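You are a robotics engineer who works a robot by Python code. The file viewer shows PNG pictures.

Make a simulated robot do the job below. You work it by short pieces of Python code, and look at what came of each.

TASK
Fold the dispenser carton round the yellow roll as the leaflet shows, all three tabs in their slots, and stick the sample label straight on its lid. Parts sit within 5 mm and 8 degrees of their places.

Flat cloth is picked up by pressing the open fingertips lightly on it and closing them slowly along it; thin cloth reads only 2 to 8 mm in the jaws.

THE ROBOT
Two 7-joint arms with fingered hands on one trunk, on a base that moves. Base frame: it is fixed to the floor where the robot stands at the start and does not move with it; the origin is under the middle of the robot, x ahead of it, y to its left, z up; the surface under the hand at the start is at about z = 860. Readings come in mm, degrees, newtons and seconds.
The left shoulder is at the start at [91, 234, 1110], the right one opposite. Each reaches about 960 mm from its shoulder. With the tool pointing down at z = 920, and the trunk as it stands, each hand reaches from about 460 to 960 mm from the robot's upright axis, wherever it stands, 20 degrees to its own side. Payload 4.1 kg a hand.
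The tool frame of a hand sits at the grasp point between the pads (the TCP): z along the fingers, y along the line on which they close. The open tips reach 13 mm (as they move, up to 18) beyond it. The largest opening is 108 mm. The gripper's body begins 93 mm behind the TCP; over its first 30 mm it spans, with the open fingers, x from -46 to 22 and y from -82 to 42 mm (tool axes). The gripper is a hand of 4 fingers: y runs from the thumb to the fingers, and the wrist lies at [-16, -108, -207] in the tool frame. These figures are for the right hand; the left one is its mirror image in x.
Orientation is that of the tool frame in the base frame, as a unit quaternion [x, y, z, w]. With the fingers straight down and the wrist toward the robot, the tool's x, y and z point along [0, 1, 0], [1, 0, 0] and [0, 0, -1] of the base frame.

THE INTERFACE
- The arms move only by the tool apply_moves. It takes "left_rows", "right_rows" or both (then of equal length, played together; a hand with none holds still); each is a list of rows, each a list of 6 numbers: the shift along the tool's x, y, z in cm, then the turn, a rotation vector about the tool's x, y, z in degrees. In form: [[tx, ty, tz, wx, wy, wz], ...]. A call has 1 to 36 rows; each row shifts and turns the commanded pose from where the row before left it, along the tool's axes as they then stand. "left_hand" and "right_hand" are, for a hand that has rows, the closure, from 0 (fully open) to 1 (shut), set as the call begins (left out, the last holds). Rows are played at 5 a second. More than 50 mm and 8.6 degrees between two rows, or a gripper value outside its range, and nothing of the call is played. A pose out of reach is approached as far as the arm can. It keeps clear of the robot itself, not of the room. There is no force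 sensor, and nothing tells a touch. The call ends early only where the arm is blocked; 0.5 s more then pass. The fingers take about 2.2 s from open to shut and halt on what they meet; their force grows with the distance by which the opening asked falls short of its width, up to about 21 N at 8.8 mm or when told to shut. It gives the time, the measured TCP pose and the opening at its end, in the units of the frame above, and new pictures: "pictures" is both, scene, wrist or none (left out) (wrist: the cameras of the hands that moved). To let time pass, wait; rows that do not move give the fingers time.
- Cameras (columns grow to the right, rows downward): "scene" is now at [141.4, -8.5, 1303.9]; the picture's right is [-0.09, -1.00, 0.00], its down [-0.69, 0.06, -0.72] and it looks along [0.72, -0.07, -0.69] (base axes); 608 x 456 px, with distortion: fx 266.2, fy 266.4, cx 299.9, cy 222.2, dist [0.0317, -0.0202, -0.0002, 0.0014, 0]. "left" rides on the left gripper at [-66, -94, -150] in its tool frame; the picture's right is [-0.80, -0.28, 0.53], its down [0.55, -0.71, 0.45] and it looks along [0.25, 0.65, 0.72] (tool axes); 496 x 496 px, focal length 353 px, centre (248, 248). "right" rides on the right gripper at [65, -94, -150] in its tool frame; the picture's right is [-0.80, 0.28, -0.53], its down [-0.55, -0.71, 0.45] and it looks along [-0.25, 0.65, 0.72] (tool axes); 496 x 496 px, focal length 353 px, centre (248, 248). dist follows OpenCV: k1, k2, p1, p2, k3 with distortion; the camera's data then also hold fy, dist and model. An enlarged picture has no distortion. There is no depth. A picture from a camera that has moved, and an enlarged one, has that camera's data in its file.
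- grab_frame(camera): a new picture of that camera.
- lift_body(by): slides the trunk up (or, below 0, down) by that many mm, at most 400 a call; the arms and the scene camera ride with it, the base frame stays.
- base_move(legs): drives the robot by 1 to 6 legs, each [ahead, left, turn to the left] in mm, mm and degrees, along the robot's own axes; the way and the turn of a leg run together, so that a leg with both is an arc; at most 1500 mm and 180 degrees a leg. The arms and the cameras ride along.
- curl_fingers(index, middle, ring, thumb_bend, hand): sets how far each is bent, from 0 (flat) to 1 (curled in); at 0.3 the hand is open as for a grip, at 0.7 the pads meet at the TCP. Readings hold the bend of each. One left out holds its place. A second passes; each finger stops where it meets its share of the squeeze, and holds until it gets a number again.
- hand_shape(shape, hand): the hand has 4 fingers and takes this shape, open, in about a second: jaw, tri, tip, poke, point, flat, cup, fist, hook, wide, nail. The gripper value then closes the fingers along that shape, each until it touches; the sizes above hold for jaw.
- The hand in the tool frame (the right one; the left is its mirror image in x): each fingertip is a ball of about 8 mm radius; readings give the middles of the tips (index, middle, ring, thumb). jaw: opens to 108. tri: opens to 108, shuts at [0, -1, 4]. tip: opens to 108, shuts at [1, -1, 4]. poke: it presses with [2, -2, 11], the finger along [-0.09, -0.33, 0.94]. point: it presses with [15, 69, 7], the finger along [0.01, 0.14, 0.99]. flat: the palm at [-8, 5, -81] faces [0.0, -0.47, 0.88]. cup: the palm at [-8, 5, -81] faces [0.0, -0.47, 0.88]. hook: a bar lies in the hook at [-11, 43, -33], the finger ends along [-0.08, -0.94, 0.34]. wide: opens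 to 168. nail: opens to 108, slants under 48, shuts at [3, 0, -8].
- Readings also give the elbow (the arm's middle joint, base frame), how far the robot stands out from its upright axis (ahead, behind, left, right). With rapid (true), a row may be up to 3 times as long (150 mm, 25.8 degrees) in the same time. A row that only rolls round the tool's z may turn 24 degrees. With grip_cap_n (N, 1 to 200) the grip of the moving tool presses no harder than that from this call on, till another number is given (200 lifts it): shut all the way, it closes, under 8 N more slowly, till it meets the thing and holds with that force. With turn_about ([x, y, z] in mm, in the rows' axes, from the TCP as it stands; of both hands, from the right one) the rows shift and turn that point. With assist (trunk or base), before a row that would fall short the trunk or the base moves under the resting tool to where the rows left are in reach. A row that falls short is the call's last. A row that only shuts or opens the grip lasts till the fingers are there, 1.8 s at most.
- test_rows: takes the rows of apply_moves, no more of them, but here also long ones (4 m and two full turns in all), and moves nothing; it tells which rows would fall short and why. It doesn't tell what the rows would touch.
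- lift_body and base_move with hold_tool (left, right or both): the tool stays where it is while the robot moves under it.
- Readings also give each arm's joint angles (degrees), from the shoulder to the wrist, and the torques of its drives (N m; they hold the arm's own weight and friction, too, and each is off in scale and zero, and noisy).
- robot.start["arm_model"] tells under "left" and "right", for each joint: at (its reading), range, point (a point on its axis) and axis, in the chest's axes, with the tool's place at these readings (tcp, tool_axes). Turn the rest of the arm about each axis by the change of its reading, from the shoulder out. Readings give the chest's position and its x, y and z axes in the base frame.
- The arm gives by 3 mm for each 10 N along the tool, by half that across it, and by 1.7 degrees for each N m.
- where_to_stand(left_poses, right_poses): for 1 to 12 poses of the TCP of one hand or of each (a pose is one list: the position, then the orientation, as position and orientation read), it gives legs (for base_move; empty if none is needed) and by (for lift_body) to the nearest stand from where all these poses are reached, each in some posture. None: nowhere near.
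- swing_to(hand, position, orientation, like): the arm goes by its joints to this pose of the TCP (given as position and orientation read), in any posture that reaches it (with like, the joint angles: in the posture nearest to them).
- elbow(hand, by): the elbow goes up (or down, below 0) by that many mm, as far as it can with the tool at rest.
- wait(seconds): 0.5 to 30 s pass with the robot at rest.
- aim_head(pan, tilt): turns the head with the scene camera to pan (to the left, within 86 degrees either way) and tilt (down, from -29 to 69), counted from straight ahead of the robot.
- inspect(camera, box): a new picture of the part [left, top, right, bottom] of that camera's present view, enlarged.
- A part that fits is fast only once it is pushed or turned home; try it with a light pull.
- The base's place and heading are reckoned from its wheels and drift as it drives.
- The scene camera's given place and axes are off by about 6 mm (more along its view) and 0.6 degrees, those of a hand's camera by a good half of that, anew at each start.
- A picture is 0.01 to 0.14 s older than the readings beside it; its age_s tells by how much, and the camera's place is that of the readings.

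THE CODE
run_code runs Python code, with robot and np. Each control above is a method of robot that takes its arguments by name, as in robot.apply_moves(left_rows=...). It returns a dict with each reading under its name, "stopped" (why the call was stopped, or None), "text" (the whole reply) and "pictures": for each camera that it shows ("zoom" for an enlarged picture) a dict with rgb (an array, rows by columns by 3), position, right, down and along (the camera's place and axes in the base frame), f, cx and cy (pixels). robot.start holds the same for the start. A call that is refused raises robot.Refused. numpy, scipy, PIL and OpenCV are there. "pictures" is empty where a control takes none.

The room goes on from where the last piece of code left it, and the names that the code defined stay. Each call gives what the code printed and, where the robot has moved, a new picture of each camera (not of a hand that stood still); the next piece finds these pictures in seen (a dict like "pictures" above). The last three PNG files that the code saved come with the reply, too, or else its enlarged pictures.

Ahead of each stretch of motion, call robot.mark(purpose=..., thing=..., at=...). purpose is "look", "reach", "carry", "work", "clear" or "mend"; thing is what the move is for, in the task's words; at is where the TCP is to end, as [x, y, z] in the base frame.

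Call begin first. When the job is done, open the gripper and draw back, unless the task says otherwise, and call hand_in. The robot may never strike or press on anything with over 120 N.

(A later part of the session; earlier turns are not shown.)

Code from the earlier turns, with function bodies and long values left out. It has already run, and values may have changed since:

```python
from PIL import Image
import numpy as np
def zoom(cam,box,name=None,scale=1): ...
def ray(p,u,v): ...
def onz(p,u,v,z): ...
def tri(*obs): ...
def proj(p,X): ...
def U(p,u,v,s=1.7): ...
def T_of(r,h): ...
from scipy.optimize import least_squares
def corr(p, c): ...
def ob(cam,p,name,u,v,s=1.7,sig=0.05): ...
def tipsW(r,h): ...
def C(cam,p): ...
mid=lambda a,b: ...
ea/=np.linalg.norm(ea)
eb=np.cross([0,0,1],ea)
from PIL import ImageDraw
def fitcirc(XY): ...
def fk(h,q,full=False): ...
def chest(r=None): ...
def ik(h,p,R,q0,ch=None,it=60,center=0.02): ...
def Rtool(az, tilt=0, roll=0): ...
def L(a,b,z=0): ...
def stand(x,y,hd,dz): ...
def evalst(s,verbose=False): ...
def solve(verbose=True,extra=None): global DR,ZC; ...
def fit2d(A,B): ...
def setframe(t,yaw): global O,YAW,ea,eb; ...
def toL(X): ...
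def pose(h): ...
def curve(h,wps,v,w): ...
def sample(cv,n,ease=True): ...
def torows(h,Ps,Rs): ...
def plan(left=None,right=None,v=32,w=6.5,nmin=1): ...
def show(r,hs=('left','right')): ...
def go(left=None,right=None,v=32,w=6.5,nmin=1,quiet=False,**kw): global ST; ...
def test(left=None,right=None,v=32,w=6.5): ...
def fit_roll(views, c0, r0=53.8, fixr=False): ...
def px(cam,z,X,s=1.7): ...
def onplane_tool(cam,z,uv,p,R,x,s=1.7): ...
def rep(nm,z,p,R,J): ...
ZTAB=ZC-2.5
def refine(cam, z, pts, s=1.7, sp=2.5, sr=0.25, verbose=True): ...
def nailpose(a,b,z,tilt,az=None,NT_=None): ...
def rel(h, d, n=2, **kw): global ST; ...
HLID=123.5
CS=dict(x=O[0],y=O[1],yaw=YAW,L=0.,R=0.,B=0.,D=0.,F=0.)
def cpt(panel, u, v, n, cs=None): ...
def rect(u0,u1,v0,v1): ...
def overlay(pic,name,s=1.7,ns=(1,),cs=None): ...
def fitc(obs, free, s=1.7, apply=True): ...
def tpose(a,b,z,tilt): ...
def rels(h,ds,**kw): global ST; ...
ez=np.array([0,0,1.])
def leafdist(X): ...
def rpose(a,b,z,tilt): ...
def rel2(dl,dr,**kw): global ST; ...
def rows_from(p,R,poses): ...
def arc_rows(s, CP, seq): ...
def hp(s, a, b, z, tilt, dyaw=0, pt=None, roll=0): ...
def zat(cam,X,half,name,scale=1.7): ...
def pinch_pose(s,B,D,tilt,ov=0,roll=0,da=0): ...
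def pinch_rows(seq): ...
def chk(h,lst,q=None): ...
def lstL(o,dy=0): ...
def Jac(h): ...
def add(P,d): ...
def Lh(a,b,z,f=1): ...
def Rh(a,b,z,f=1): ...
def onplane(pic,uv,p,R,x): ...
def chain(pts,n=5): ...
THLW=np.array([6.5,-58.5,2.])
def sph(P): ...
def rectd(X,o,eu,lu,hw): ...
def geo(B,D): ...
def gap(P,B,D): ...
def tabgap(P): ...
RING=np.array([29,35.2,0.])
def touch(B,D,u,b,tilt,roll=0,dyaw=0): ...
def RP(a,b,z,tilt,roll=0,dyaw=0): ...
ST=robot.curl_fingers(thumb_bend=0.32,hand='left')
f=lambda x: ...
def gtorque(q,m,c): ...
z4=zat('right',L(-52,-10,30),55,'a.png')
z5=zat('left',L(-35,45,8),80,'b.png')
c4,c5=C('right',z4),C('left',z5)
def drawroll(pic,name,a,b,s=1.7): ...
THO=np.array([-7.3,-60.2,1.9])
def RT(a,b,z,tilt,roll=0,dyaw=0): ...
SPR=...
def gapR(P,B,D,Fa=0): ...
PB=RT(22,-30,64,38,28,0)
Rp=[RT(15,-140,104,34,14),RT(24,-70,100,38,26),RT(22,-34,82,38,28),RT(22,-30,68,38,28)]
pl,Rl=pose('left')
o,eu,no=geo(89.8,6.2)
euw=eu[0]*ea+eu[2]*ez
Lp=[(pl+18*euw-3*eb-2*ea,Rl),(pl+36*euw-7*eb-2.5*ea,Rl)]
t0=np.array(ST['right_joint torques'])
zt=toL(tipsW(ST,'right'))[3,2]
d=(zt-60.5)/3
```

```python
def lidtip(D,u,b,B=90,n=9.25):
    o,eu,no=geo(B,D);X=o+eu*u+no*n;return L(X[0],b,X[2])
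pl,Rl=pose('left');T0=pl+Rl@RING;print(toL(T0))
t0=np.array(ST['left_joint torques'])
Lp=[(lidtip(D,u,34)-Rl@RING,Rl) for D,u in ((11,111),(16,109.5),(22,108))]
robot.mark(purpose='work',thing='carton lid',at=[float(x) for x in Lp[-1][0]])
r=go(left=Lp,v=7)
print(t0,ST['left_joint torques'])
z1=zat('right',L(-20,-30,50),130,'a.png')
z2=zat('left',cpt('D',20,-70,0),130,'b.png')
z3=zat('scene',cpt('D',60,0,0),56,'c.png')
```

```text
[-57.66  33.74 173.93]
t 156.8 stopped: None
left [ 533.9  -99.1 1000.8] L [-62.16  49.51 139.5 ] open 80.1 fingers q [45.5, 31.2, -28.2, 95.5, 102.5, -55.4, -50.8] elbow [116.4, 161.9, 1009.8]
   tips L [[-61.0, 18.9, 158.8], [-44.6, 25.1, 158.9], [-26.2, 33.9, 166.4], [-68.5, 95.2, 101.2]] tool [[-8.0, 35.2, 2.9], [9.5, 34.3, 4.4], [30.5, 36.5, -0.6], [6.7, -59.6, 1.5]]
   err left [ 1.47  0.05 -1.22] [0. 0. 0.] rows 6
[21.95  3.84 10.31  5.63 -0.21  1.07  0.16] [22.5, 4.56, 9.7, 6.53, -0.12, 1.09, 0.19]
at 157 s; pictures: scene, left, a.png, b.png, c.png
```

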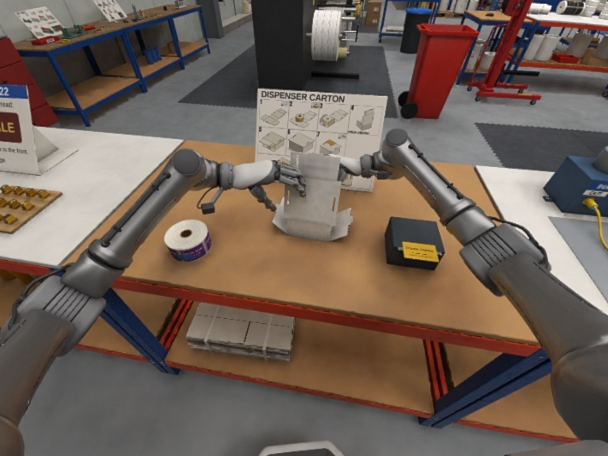

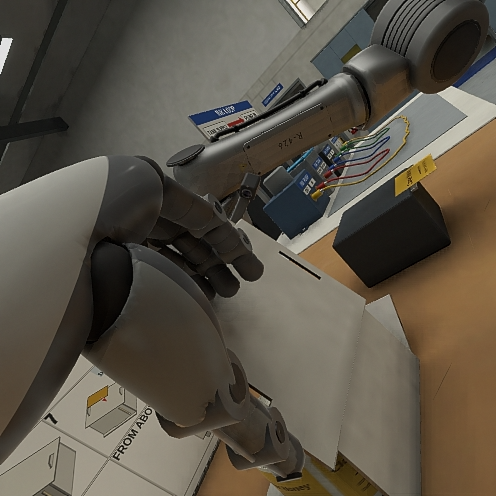

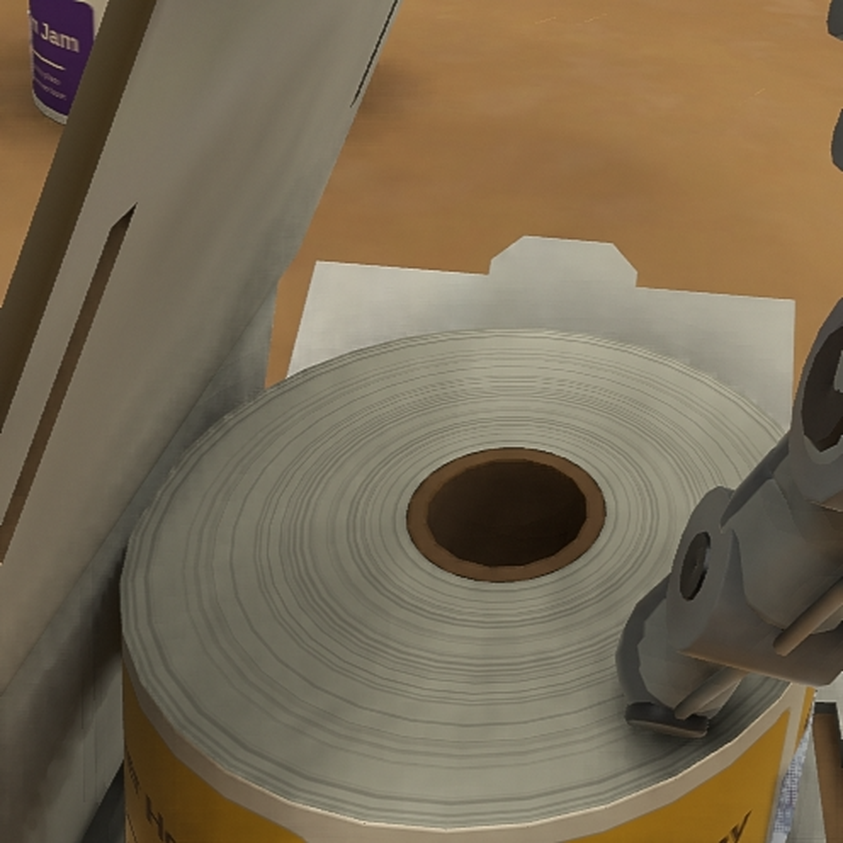

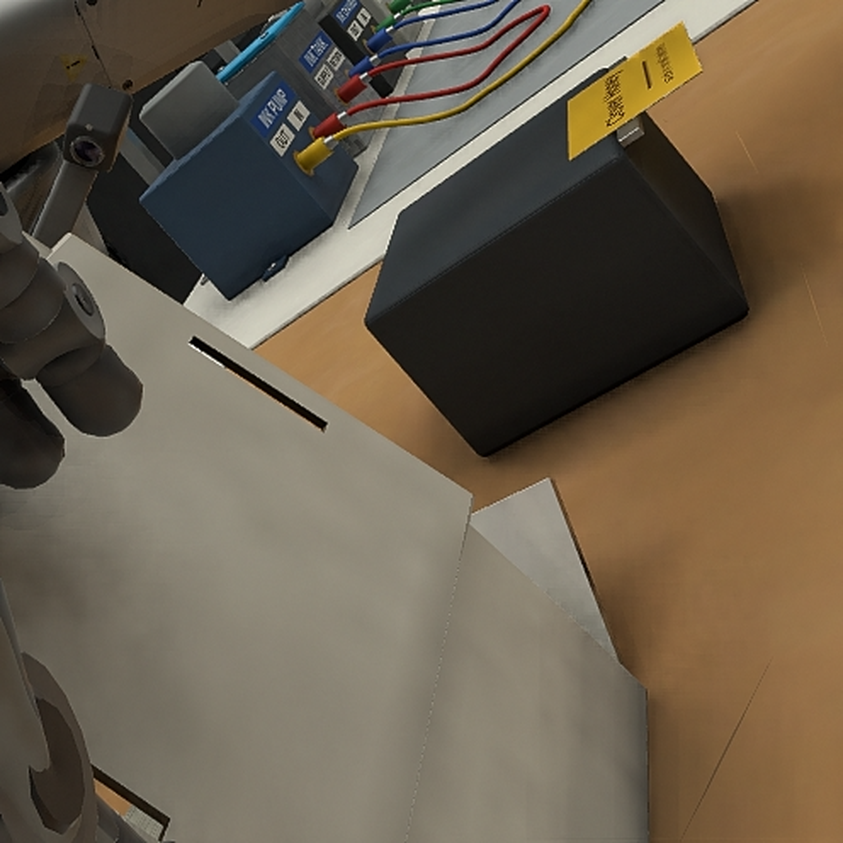

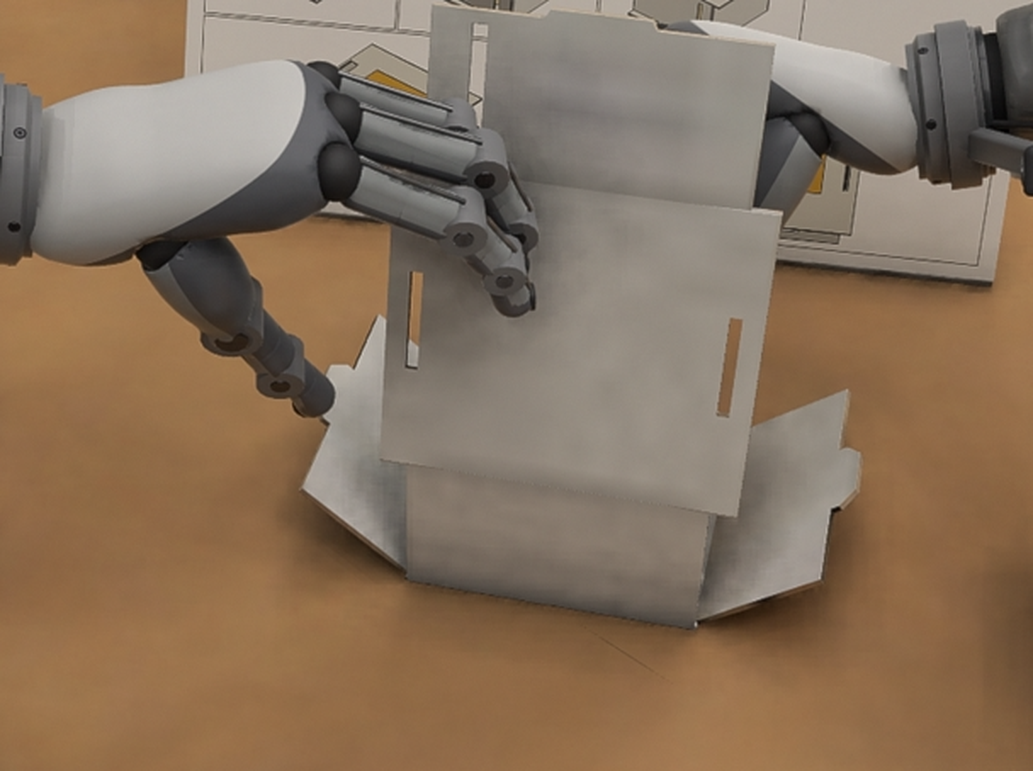

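```python
c1,c2,c3=C('right',z1),C('left',z2),C('scene',z3)
obs=[(c2,('D',0,-71.9,-1),(472,496)),(c2,('B',0,-61,-1),(648,689)),(c2,('D',HLID,-71.9,-1),(70,233)),(c2,('D',81.6,-63.3,-1),(194,336)),(c2,('D',41.8,-63.3,-1),(328,424)),
(c3,('B',0,61,-1),(407,577)),(c3,('B',0,-61,-1),(695,628)),(c3,('D',0,71.9,-1),(381,459)),(c3,('D',0,-71.9,-1),(738,517)),(c3,('D',HLID,-71.9,-1),(783,213)),(c3,('F',59,-60.7,-1),(774,45)),(c3,('F',59,60.7,-1),(432,6))]
fitc(obs,['x','y','yaw','B','D','F'])
print('roll',toL(onz(*U(c1,506,514),ZTAB+55.8)))
for k,m,uv in (('Lwall rear',('L',59.8,-58.3,1),(316,261)),('Lwall front',('L',59.8,58.3,1),(794,299))):
    o,d=ray(*U(c1,*uv));Xm=cpt(*m);X=o+d*((Xm-o)@eb)/(d@eb);print(k,np.round(toL(X),1),np.round(toL(Xm),1))
```

```text
{'x': 600.67, 'y': -143.34, 'yaw': 4.25, 'B': 95.54, 'D': 12.08, 'F': -2.7} res mm [0.3 0.9 1.2 0.8 0.8 0.8 0.8 0.3 0.7 0.3 0.8 0.6]
roll [-2.9  9.7 55.8]
Lwall rear [-60.1 104.2  45. ] [-58.3 104.2  42.6]
Lwall front [ 54.7 104.2  45.7] [ 58.3 104.2  42.6]
at 157 s; pictures: none, as the robot has not moved
```

```python
PBn=pose('right');print([(D,gapR(PBn,95.5,D)[0]) for D in (20,25,28,30,32,35)])
pl,Rl=pose('left')
t0=np.array(ST['left_joint torques']);q0=ST['left_joint angles']
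Lp=[(lidtip(D,u,34,B=95.5)-Rl@RING,Rl) for D,u in ((18,106.5),(24,105),(29,104))]
print(toL(pl+Rl@RING),[np.round(toL(P[0]+P[1]@RING),1) for P in Lp],[gap(P,95.5,D)[:2] for P,D in zip(Lp,(18,24,29))])
r=go(left=Lp,v=8)
print(t0,ST['left_joint torques'],np.round(gtorque(q0,1.15,np.array([8,-45,-125.])),2),np.round(gtorque(ST['left_joint angles'],1.15,np.array([8,-45,-125.])),2));print(np.round(Jac('left')[3:],3))
z1=zat('right',L(-20,-30,50),130,'a.png')
z2=zat('left',cpt('D',20,-70,0),130,'b.png')
z3=zat('scene',cpt('D',60,0,0),56,'c.png')
```

```text
[(20, np.float64(42.8)), (25, np.float64(28.5)), (28, np.float64(19.5)), (30, np.float64(13.5)), (32, np.float64(7.4)), (35, np.float64(-1.8))]
[-28.76  33.59 164.93] [array([-21.1,  34. , 163.6]), array([-11.5,  34. , 158.2]), array([ -3.8,  34. , 153.2])] [(np.float64(-0.01045316397381768), np.int64(0)), (np.float64(-0.024413739291125225), np.int64(0)), (np.float64(-0.03584964018599912), np.int64(0))]
t 158.6 stopped: None
left [558.1 -95.1 990.9] L [-38.88  51.26 129.6 ] open 80.1 fingers q [47.6, 28.5, -27.9, 88.8, 103.4, -56.7, -54.9] elbow [136.8, 150.8, 1012.3]
   tips L [[-37.6, 20.7, 148.9], [-21.1, 26.9, 149.1], [-8.5, 32.4, 153.8], [-45.4, 96.9, 91.2]] tool [[-8.0, 35.2, 2.9], [9.5, 34.3, 4.4], [23.7, 36.0, 1.6], [6.7, -59.6, 1.5]]
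   err left [-0.62  1.74  1.81] [-0.05  0.02  0.13] rows 5
[22.5   4.56  9.7   6.53 -0.12  1.09  0.19] [23.24, 4.16, 9.13, 6.36, -0.17, 1.03, 0.16] [0.29 0.8  0.09] [0.37 0.74 0.09]
[[-0.18 -0.28  0.28]
 [-0.12 -0.16  0.11]
 [ 0.18  0.01  0.14]
 [-0.04 -0.02  0.01]]
at 159 s; pictures: scene, left, a.png, b.png, c.png
```

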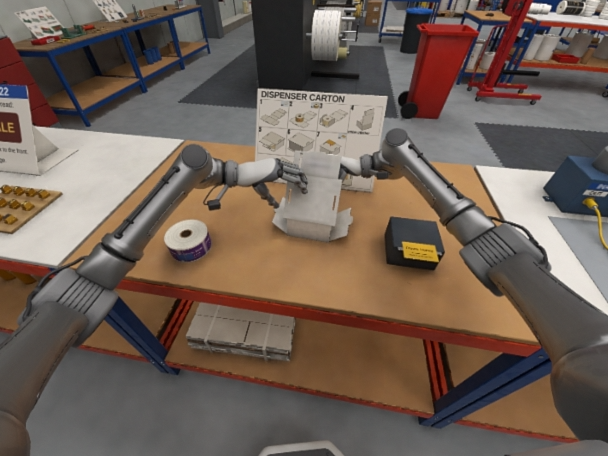

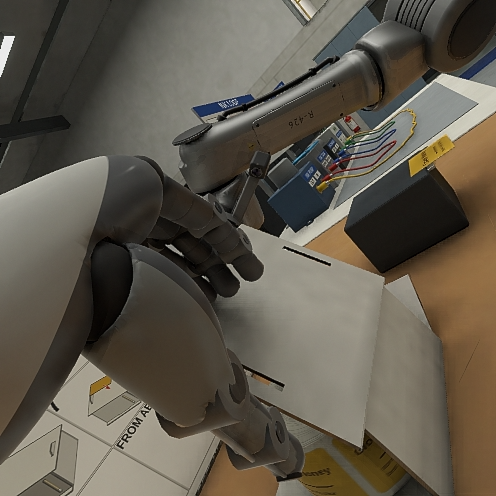

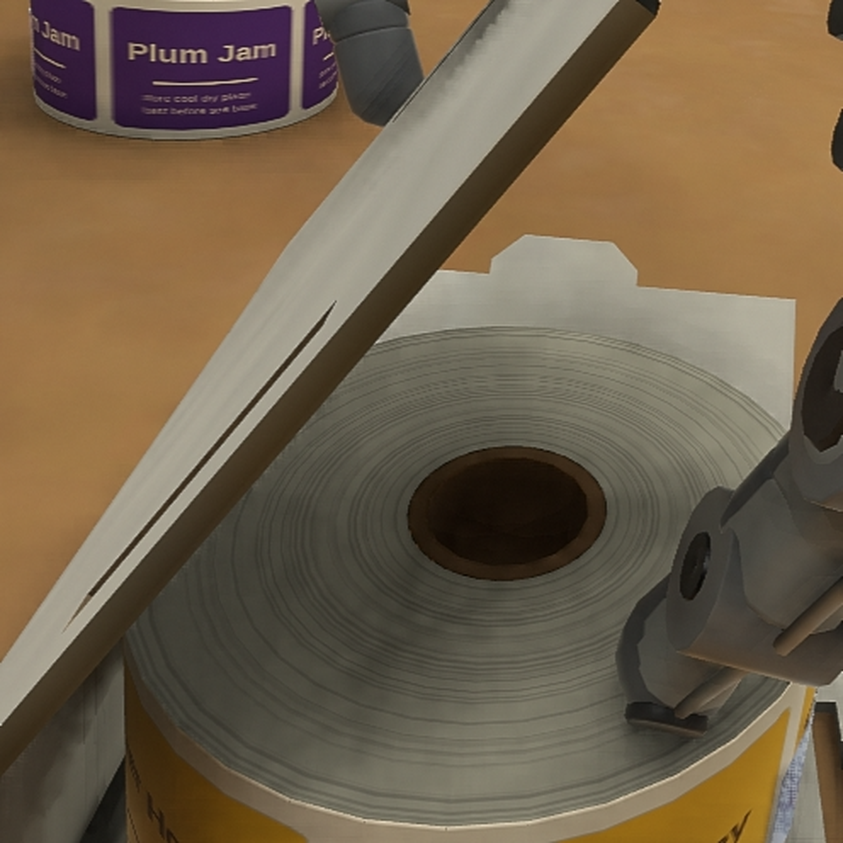

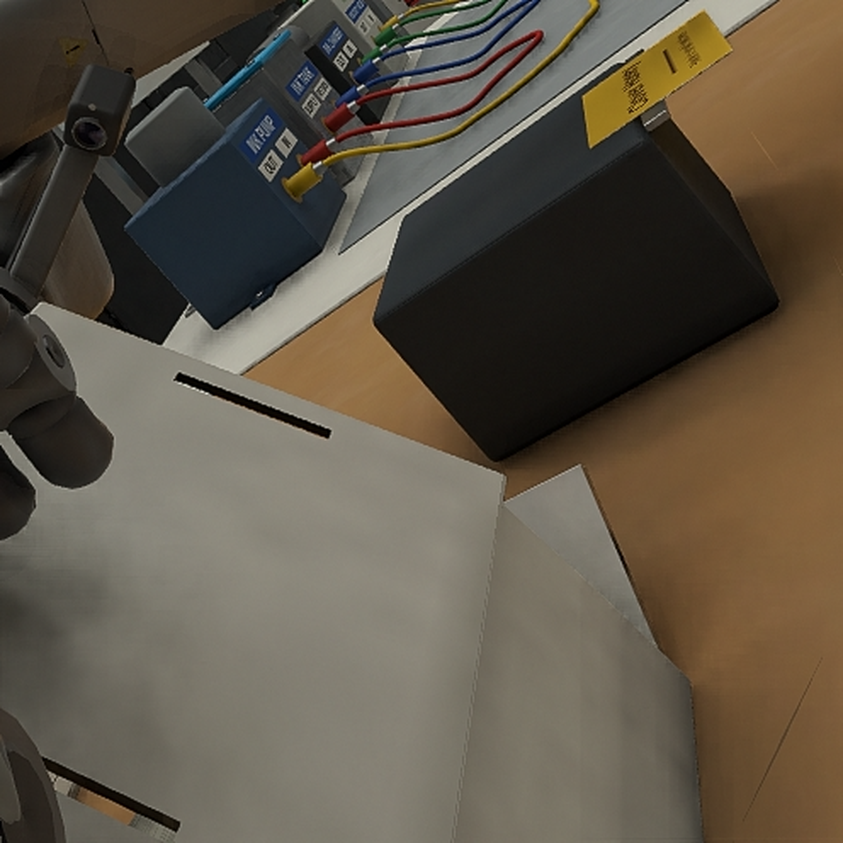

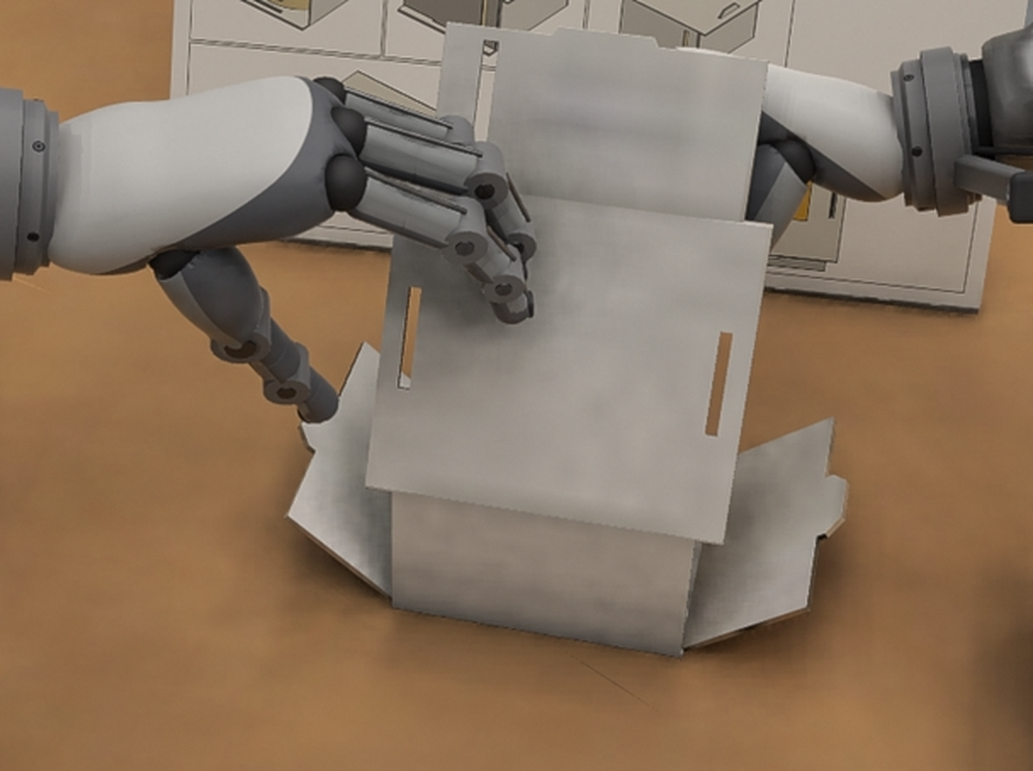

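```python
c1,c2,c3=C('right',z1),C('left',z2),C('scene',z3)
obs=[(c2,('D',0,-71.9,-1),(503,475)),(c2,('B',0,-61,-1),(693,685)),(c2,('D',HLID,-71.9,-1),(44,303)),(c2,('D',81.6,-63.3,-1),(177,373)),(c2,('D',41.8,-63.3,-1),(331,430)),
(c3,('B',0,61,-1),(392,605)),(c3,('B',0,-61,-1),(682,655)),(c3,('D',0,71.9,-1),(366,486)),(c3,('D',0,-71.9,-1),(723,544)),(c3,('D',HLID,-71.9,-1),(773,226)),(c3,('F',59,-60.7,-1),(768,61)),(c3,('F',59,60.7,-1),(447,23))]
fitc(obs,['x','y','yaw','B','D','F'])
print('scene cam',toL(c3['position']))
o,eu,no=geo(CS['B'],CS['D']);euw=eu[0]*ea+eu[2]*ez
robot.mark(purpose='clear',thing='yellow roll',at=[float(x) for x in RT(15,-135,70,38)[0]])
r=rel2([-1.5*euw,-1.5*euw,0*ez,0*ez],[2*ez,2.5*ez,3*ez,3*ez])
Rp=[RT(27,-55,76,38,28),RT(27,-105,78,38,22),RT(20,-135,66,38,0)]
print([gapR(P,CS['B'],CS['D']) for P in Rp])
r=go(right=Rp,v=22)
z2=zat('left',cpt('D',20,-70,0),130,'b.png')
z3=zat('scene',cpt('D',60,0,0),56,'c.png')
```

```text
{'x': 601.13, 'y': -142.8, 'yaw': 4.28, 'B': 95.04, 'D': 28.12, 'F': -4.96} res mm [1.  2.2 1.3 0.1 0.1 0.2 1.2 0.5 0.5 0.4 0.3 0.9]
scene cam [-569.53  -96.39  566.75]
t 160.3 stopped: None
left [557.9 -95.4 988.4] L [-39.56  50.5  127.1 ] open 80.1 fingers q [47.2, 28.6, -28.0, 89.3, 103.2, -56.5, -54.9] elbow [131.4, 148.0, 1013.0]
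   tips L [[-38.2, 19.9, 146.4], [-21.8, 26.1, 146.5], [-9.5, 31.7, 152.2], [-46.2, 96.2, 88.8]] tool [[-8.0, 35.2, 2.9], [9.5, 34.3, 4.4], [23.5, 36.6, 0.7], [6.7, -59.6, 1.5]]
right [ 635.3 -124.4  969.7] L [ 35.45  15.8  108.4 ] open 70.2 fingers q [51.2, 32.4, -25.0, 67.3, 114.1, -62.9, -36.9] elbow [433.3, -537.9, 1045.0]
   tips L [[50.7, -27.0, 151.1], [61.1, -18.8, 137.6], [79.8, -27.1, 132.7], [24.1, -30.3, 71.2]] tool [[6.8, -6.3, -61.6], [-8.8, -4.2, -51.1], [-27.5, -8.2, -59.8], [-7.1, -59.9, 1.9]]
[(np.float64(16.8), np.int64(60)), (np.float64(17.8), np.int64(26)), (np.float64(13.7), np.int64(24))]
t 162.5 stopped: None
right [ 617.9 -230.7  965.8] L [ 10.16 -88.91 104.5 ] open 70.2 fingers q [35.3, 45.3, -19.5, 93.7, 109.1, -54.9, -51.3] elbow [384.2, -660.7, 1018.6]
   tips L [[3.1, -131.6, 149.3], [18.8, -123.7, 142.2], [37.4, -132.3, 146.6], [16.8, -135.1, 66.2]] tool [[6.8, -6.3, -61.6], [-8.8, -4.2, -51.1], [-27.5, -8.2, -59.8], [-7.1, -59.9, 1.9]]
   err right [-2.52 -0.36 -0.06] [-0.16  0.14 -0.48] rows 9
at 163 s; pictures: scene, right, left, b.png, c.png
```

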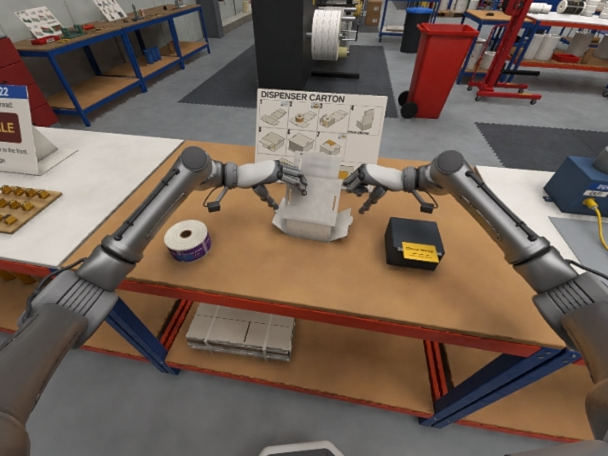

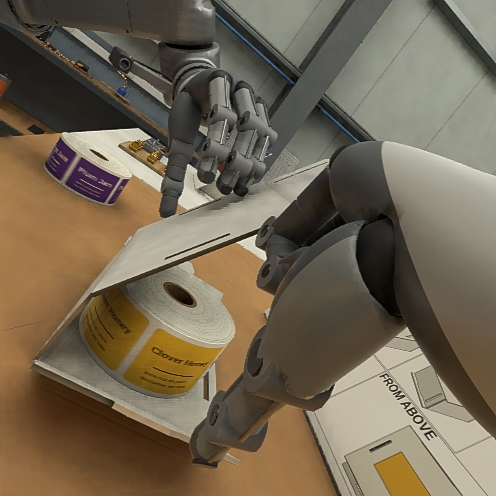

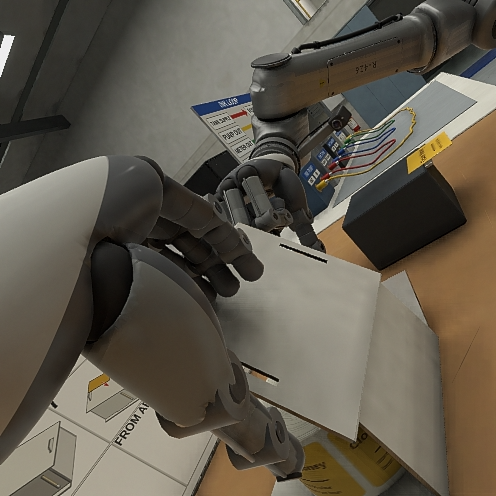

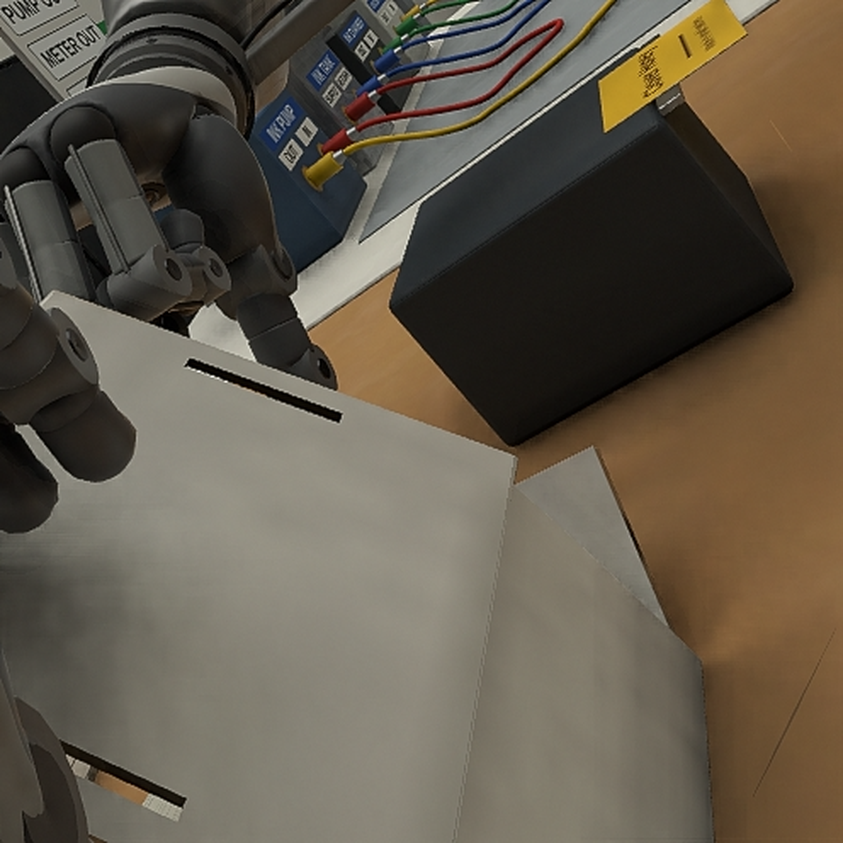

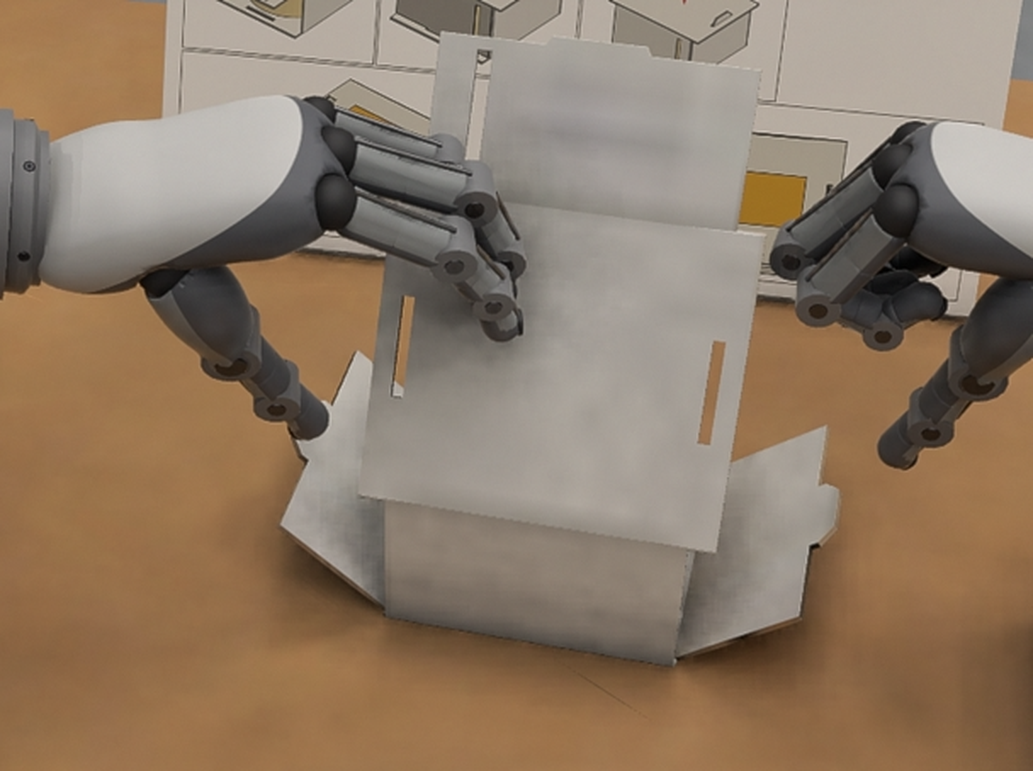

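```python
def LP(B,D,u,b,tilt,roll=0,dyaw=0,n=9.25):
    X=toL(lidtip(D,u,b,B=B,n=n));return RP(X[0],X[1],X[2],tilt,roll,dyaw)
W_=[(94.3,38,102,38,37,-5,19),(93,47,100,44,33,-3,15),(91.5,57,98,49,31,-1,11)]
Lp=[LP(*w) for w in W_]
print([np.round(toL(P[0]+P[1]@RING),1) for P in Lp],[np.round(toL(P[0]+P[1]@THLW),1) for P in Lp],[gap(P,*w[:2])[:2] for P,w in zip(Lp,W_)])
robot.mark(purpose='work',thing='carton lid',at=[float(x) for x in Lp[-1][0]])
r=go(left=Lp,v=9)
print(ST['left_joint torques'],np.round(gtorque(ST['left_joint angles'],1.15,np.array([8,-45,-125.])),2));print(np.round(Jac('left')[3:],3))
z1=zoom('right',[20,170,300,450],'a.png',1.7)
z2=zoom('left',[180,180,496,496],'b.png',1.7)
z3=zat('scene',cpt('D',60,0,0),56,'c.png')
```

```text
[array([  5.4,  38. , 144. ]), array([ 12.9,  44. , 133.8]), array([ 19.3,  49. , 121.6])] [array([-34.6, 100.3,  82.3]), array([-26.1, 113. ,  79. ]), array([-17. , 122.5,  71. ])] [(np.float64(-0.053190830456697924), np.int64(0)), (np.float64(-0.060867149631690154), np.int64(0)), (np.float64(-0.07215225392442548), np.int64(0))]
t 164.7 stopped: None
left [579.7 -74.2 964. ] L [-16.24  70.01 102.7 ] open 80.1 fingers q [58.7, 24.2, -29.4, 65.0, 109.0, -74.7, -65.5] elbow [191.7, 123.0, 1065.8]
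   tips L [[-18.4, 37.5, 118.5], [-1.2, 40.8, 117.0], [13.8, 42.3, 121.6], [-18.6, 120.5, 70.4]] tool [[-8.0, 35.2, 2.9], [9.5, 34.3, 4.4], [24.6, 37.7, 1.4], [6.7, -59.6, 1.5]]
   err left [-1.44 -3.19 -0.2 ] [-0.31 -0.08 -0.09] rows 6
[25.58, 4.68, 7.92, 6.81, 0.17, 0.5, 0.13] [0.64 0.45 0.09]
[[-0.09 -0.26  0.24]
 [-0.09 -0.18  0.15]
 [ 0.22 -0.02  0.08]
 [-0.04 -0.01  0.01]]
at 165 s; pictures: scene, left, a.png, b.png, c.png
```

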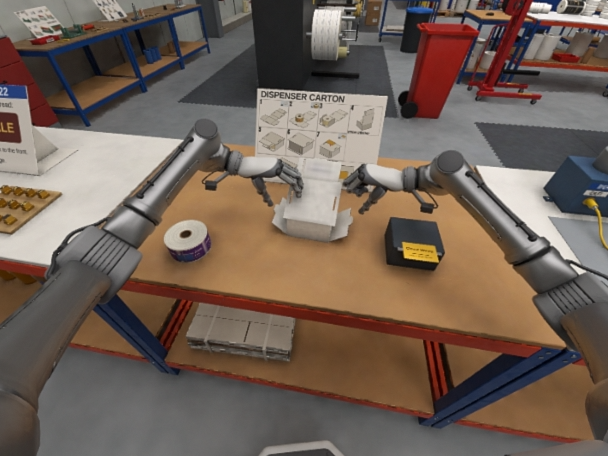

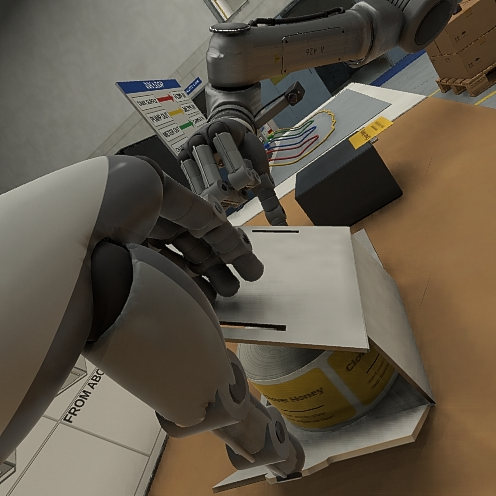

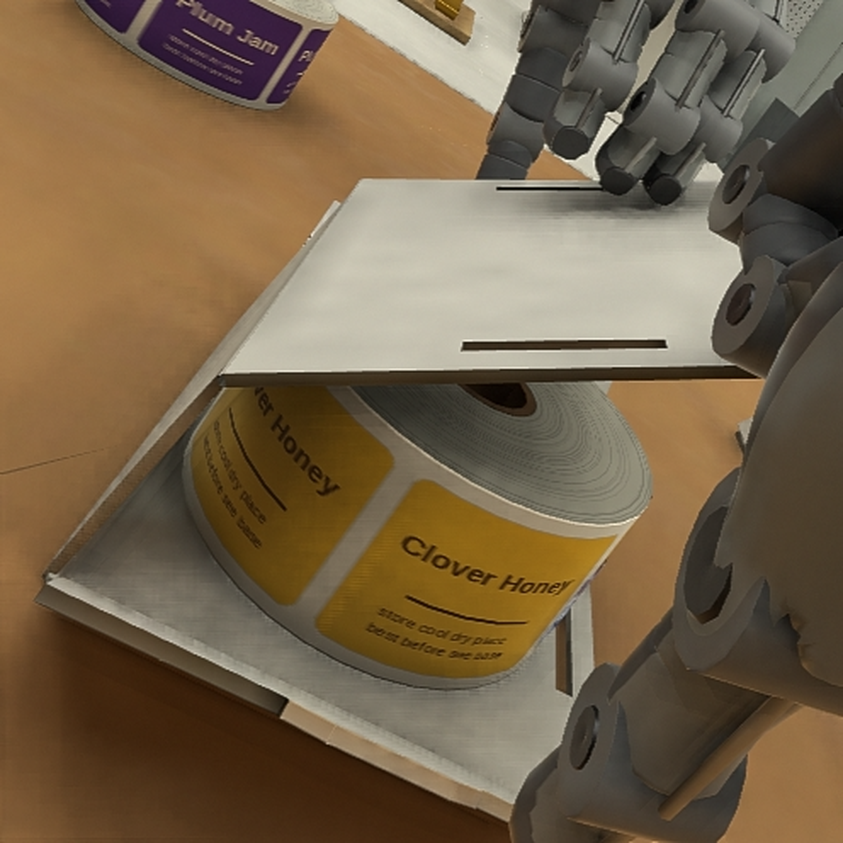

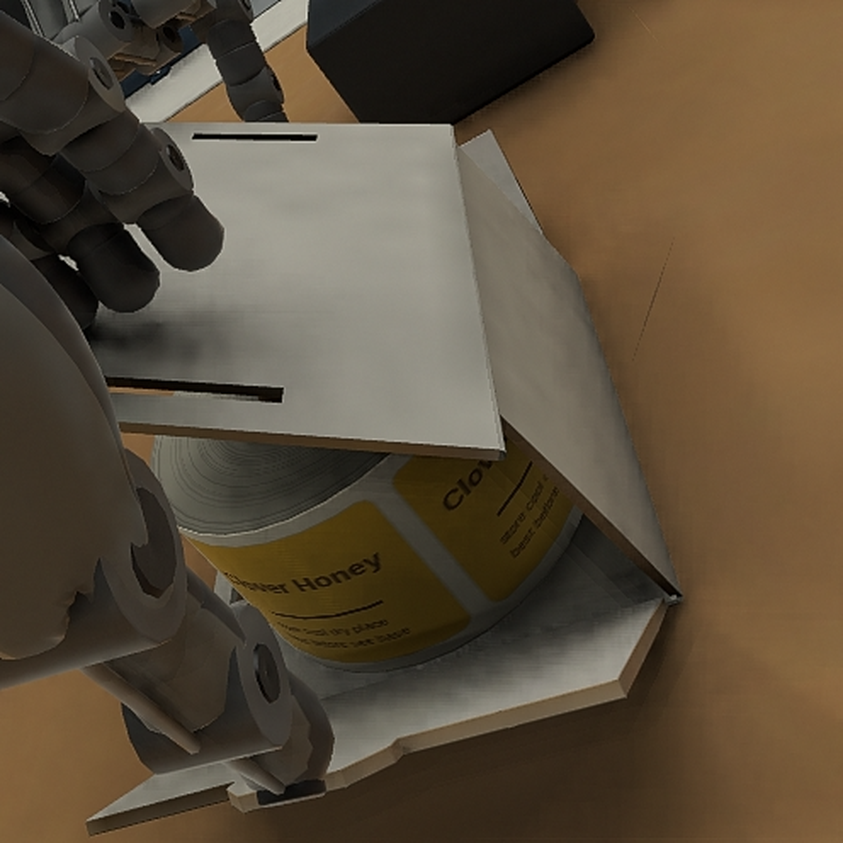

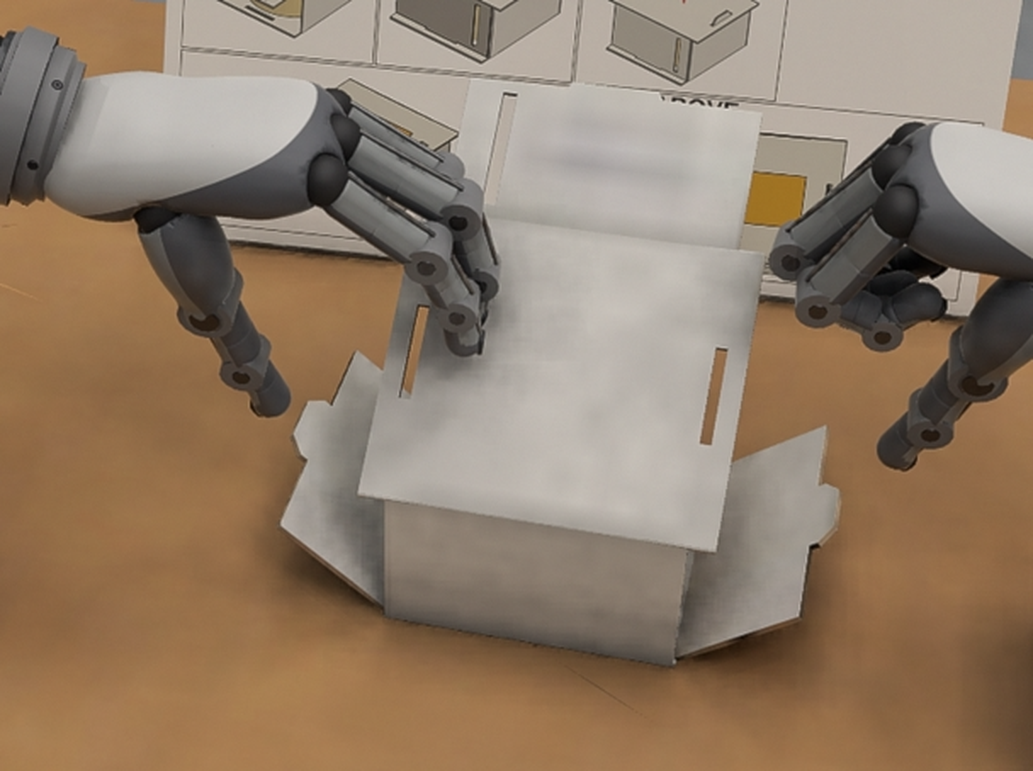

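```python
c1,c2,c3=C('right',z1),C('left',z2),C('scene',z3)
CS.update(D=53)
obs=[(c2,('D',0,-71.9,-1),(453,125)),(c2,('D',0,71.9,-1),(502,449)),(c2,('B',0,61,-1),(680,597)),(c2,('D',41.8,58.7,-1),(284,388)),(c2,('L',59.8,-58.3,1),(622,680)),(c2,('L',59.8,58.3,1),(87,822)),
(c1,('D',0,-71.9,-1),(221,374)),(c1,('D',0,71.9,-1),(361,180)),(c1,('D',41.8,-58.7,-1),(464,342)),(c1,('D',81.6,-58.7,-1),(665,340)),(c1,('B',0,-61,0),(47,577)),
(c3,('B',0,61,-1),(385,614)),(c3,('B',0,-61,-1),(674,664)),(c3,('D',0,71.9,-1),(359,493)),(c3,('D',0,-71.9,-1),(716,551)),(c3,('D',HLID,-71.9,-1),(762,253)),(c3,('F',59,-60.7,-1),(762,112)),(c3,('F',59,60.7,-1),(469,80)),
(c3,('R',59.8,58.3,1),(826,425)),(c3,('R',59.8,-58.3,1),(799,615)),(c3,('L',59.8,-58.3,1),(282,524)),(c3,('L',59.8,58.3,1),(358,350))]
fitc(obs,['x','y','yaw','B','D','F','L','R'])
def rollfit(pic,top,bot):
    Pt=np.array([toL(onz(*U(pic,*uv),ZTAB+55.8)) for uv in top]+[toL(onz(*U(pic,*uv),ZTAB+2.5)) for uv in bot])
    s=least_squares(lambda x:np.hypot(Pt[:,0]-x[0],Pt[:,1]-x[1])-53.5,[0,0]);print('roll',np.round(s.x,1),np.round(s.fun,1))
rollfit(c1,[(400,435),(480,490),(560,518),(620,524),(652,490),(635,440)],[(186,490),(230,560),(310,630),(400,678),(470,688)])
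rollfit(c2,[(153,470),(190,527),(250,533),(320,503),(380,462)],[(290,660),(360,671),(450,640),(530,585),(580,520)])
```

```text
{'x': 600.72, 'y': -142.61, 'yaw': 4.54, 'B': 95.65, 'D': 49.56, 'F': 1.89, 'L': 41.89, 'R': 38.01} res mm [0.7 1.2 1.4 0.5 0.8 0.7 0.9 0.5 0.7 0.9 1.9 1.  1.3 1.  0.8 1.7 0.8 1.3 0.  0.4 0.9 0.5]
roll [-0.7  8.1] [ 1.1  2.   0.2  0.7  0.  -1.8  0.8 -2.1 -3.  -0.6  0.6]
roll [1.1 4.7] [-1.4 -0.9  0.6  0.   0.4  3.   0.1 -2.3 -0.7  1.2]
at 165 s; pictures: none, as the robot has not moved
```

```python
Lp=[RP(18,56,107,36,0,9),RP(17,57,97,43,0,7),RP(15,54,91,48,0,6)]
print([np.round(toL(P[0]+P[1]@THLW),1) for P in Lp])
Rp=[RT(12,-135,50,39),RT(5,-131,30,40)]
test(left=Lp,right=Rp,v=7)
robot.mark(purpose='work',thing='carton lid',at=[float(x) for x in Lp[-1][0]])
r=go(left=Lp,right=Rp,v=7,w=3.5)
print(ST['left_joint torques'],np.round(gtorque(ST['left_joint angles'],1.15,np.array([8,-45,-125.])),2));print(np.round(Jac('left')[3:],3))
z1=zoom('right',[20,170,300,450],'a.png',1.7)
z2=zoom('left',[180,180,496,496],'b.png',1.7)
z3=zat('scene',cpt('D',60,0,0),56,'c.png')
```

```text
[array([-15.9, 126.2,  50.3]), array([-13.5, 120.9,  31.6]), array([-13.8, 112.5,  20. ])]
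8 every row is in reach
left fingertips at the last pose, as now bent (base frame): [[576.0, -95.0, 949.0], [594.0, -91.0, 949.0], [607.0, -88.0, 953.0], [579.0, -28.0, 881.0]]
right fingertips at the last pose, as now bent (base frame): [[604.0, -274.0, 974.0], [619.0, -264.0, 967.0], [637.0, -271.0, 972.0], [618.0, -273.0, 891.0]]
t 166.8 stopped: None
left [581.9 -66.1 925.8] L [-12.71  77.76  64.5 ] open 80.1 fingers q [63.8, 15.1, -18.2, 30.1, 117.2, -90.7, -90.9] elbow [233.6, 71.5, 1084.0]
   tips L [[-17.9, 51.3, 88.7], [-0.1, 54.4, 86.1], [11.9, 55.6, 88.1], [-10.2, 117.1, 19.3]] tool [[-8.0, 35.2, 2.9], [10.0, 32.5, 3.8], [22.1, 34.0, 2.5], [6.7, -59.6, 1.5]]
right [ 607.5 -228.6  931.6] L [ -0.05 -86.25  70.3 ] open 70.6 fingers q [31.8, 42.4, -18.2, 92.2, 110.6, -55.4, -57.6] elbow [369.9, -657.8, 994.0]
   tips L [[-6.8, -130.8, 113.3], [8.8, -122.4, 106.7], [27.5, -131.0, 110.8], [7.3, -130.8, 30.2]] tool [[6.8, -6.3, -61.6], [-8.8, -4.2, -51.1], [-27.5, -8.2, -59.8], [-7.1, -59.9, 1.9]]
   err left [ 3.32  3.64 -0.34] [ 0.12 -0.01  0.14] rows 8
   err right [2.25 0.03 0.15] [ 0.18 -0.12  0.17] rows 8
[28.44, 3.76, 4.9, 6.99, 0.68, -0.13, 0.2] [ 1.1  -0.02  0.09]
[[ 0.04 -0.16  0.26]
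 [ 0.02 -0.12  0.22]
 [ 0.23  0.01 -0.  ]
 [-0.04 -0.01  0.02]]
at 167 s; pictures: scene, right, left, a.png, b.png, c.png
```

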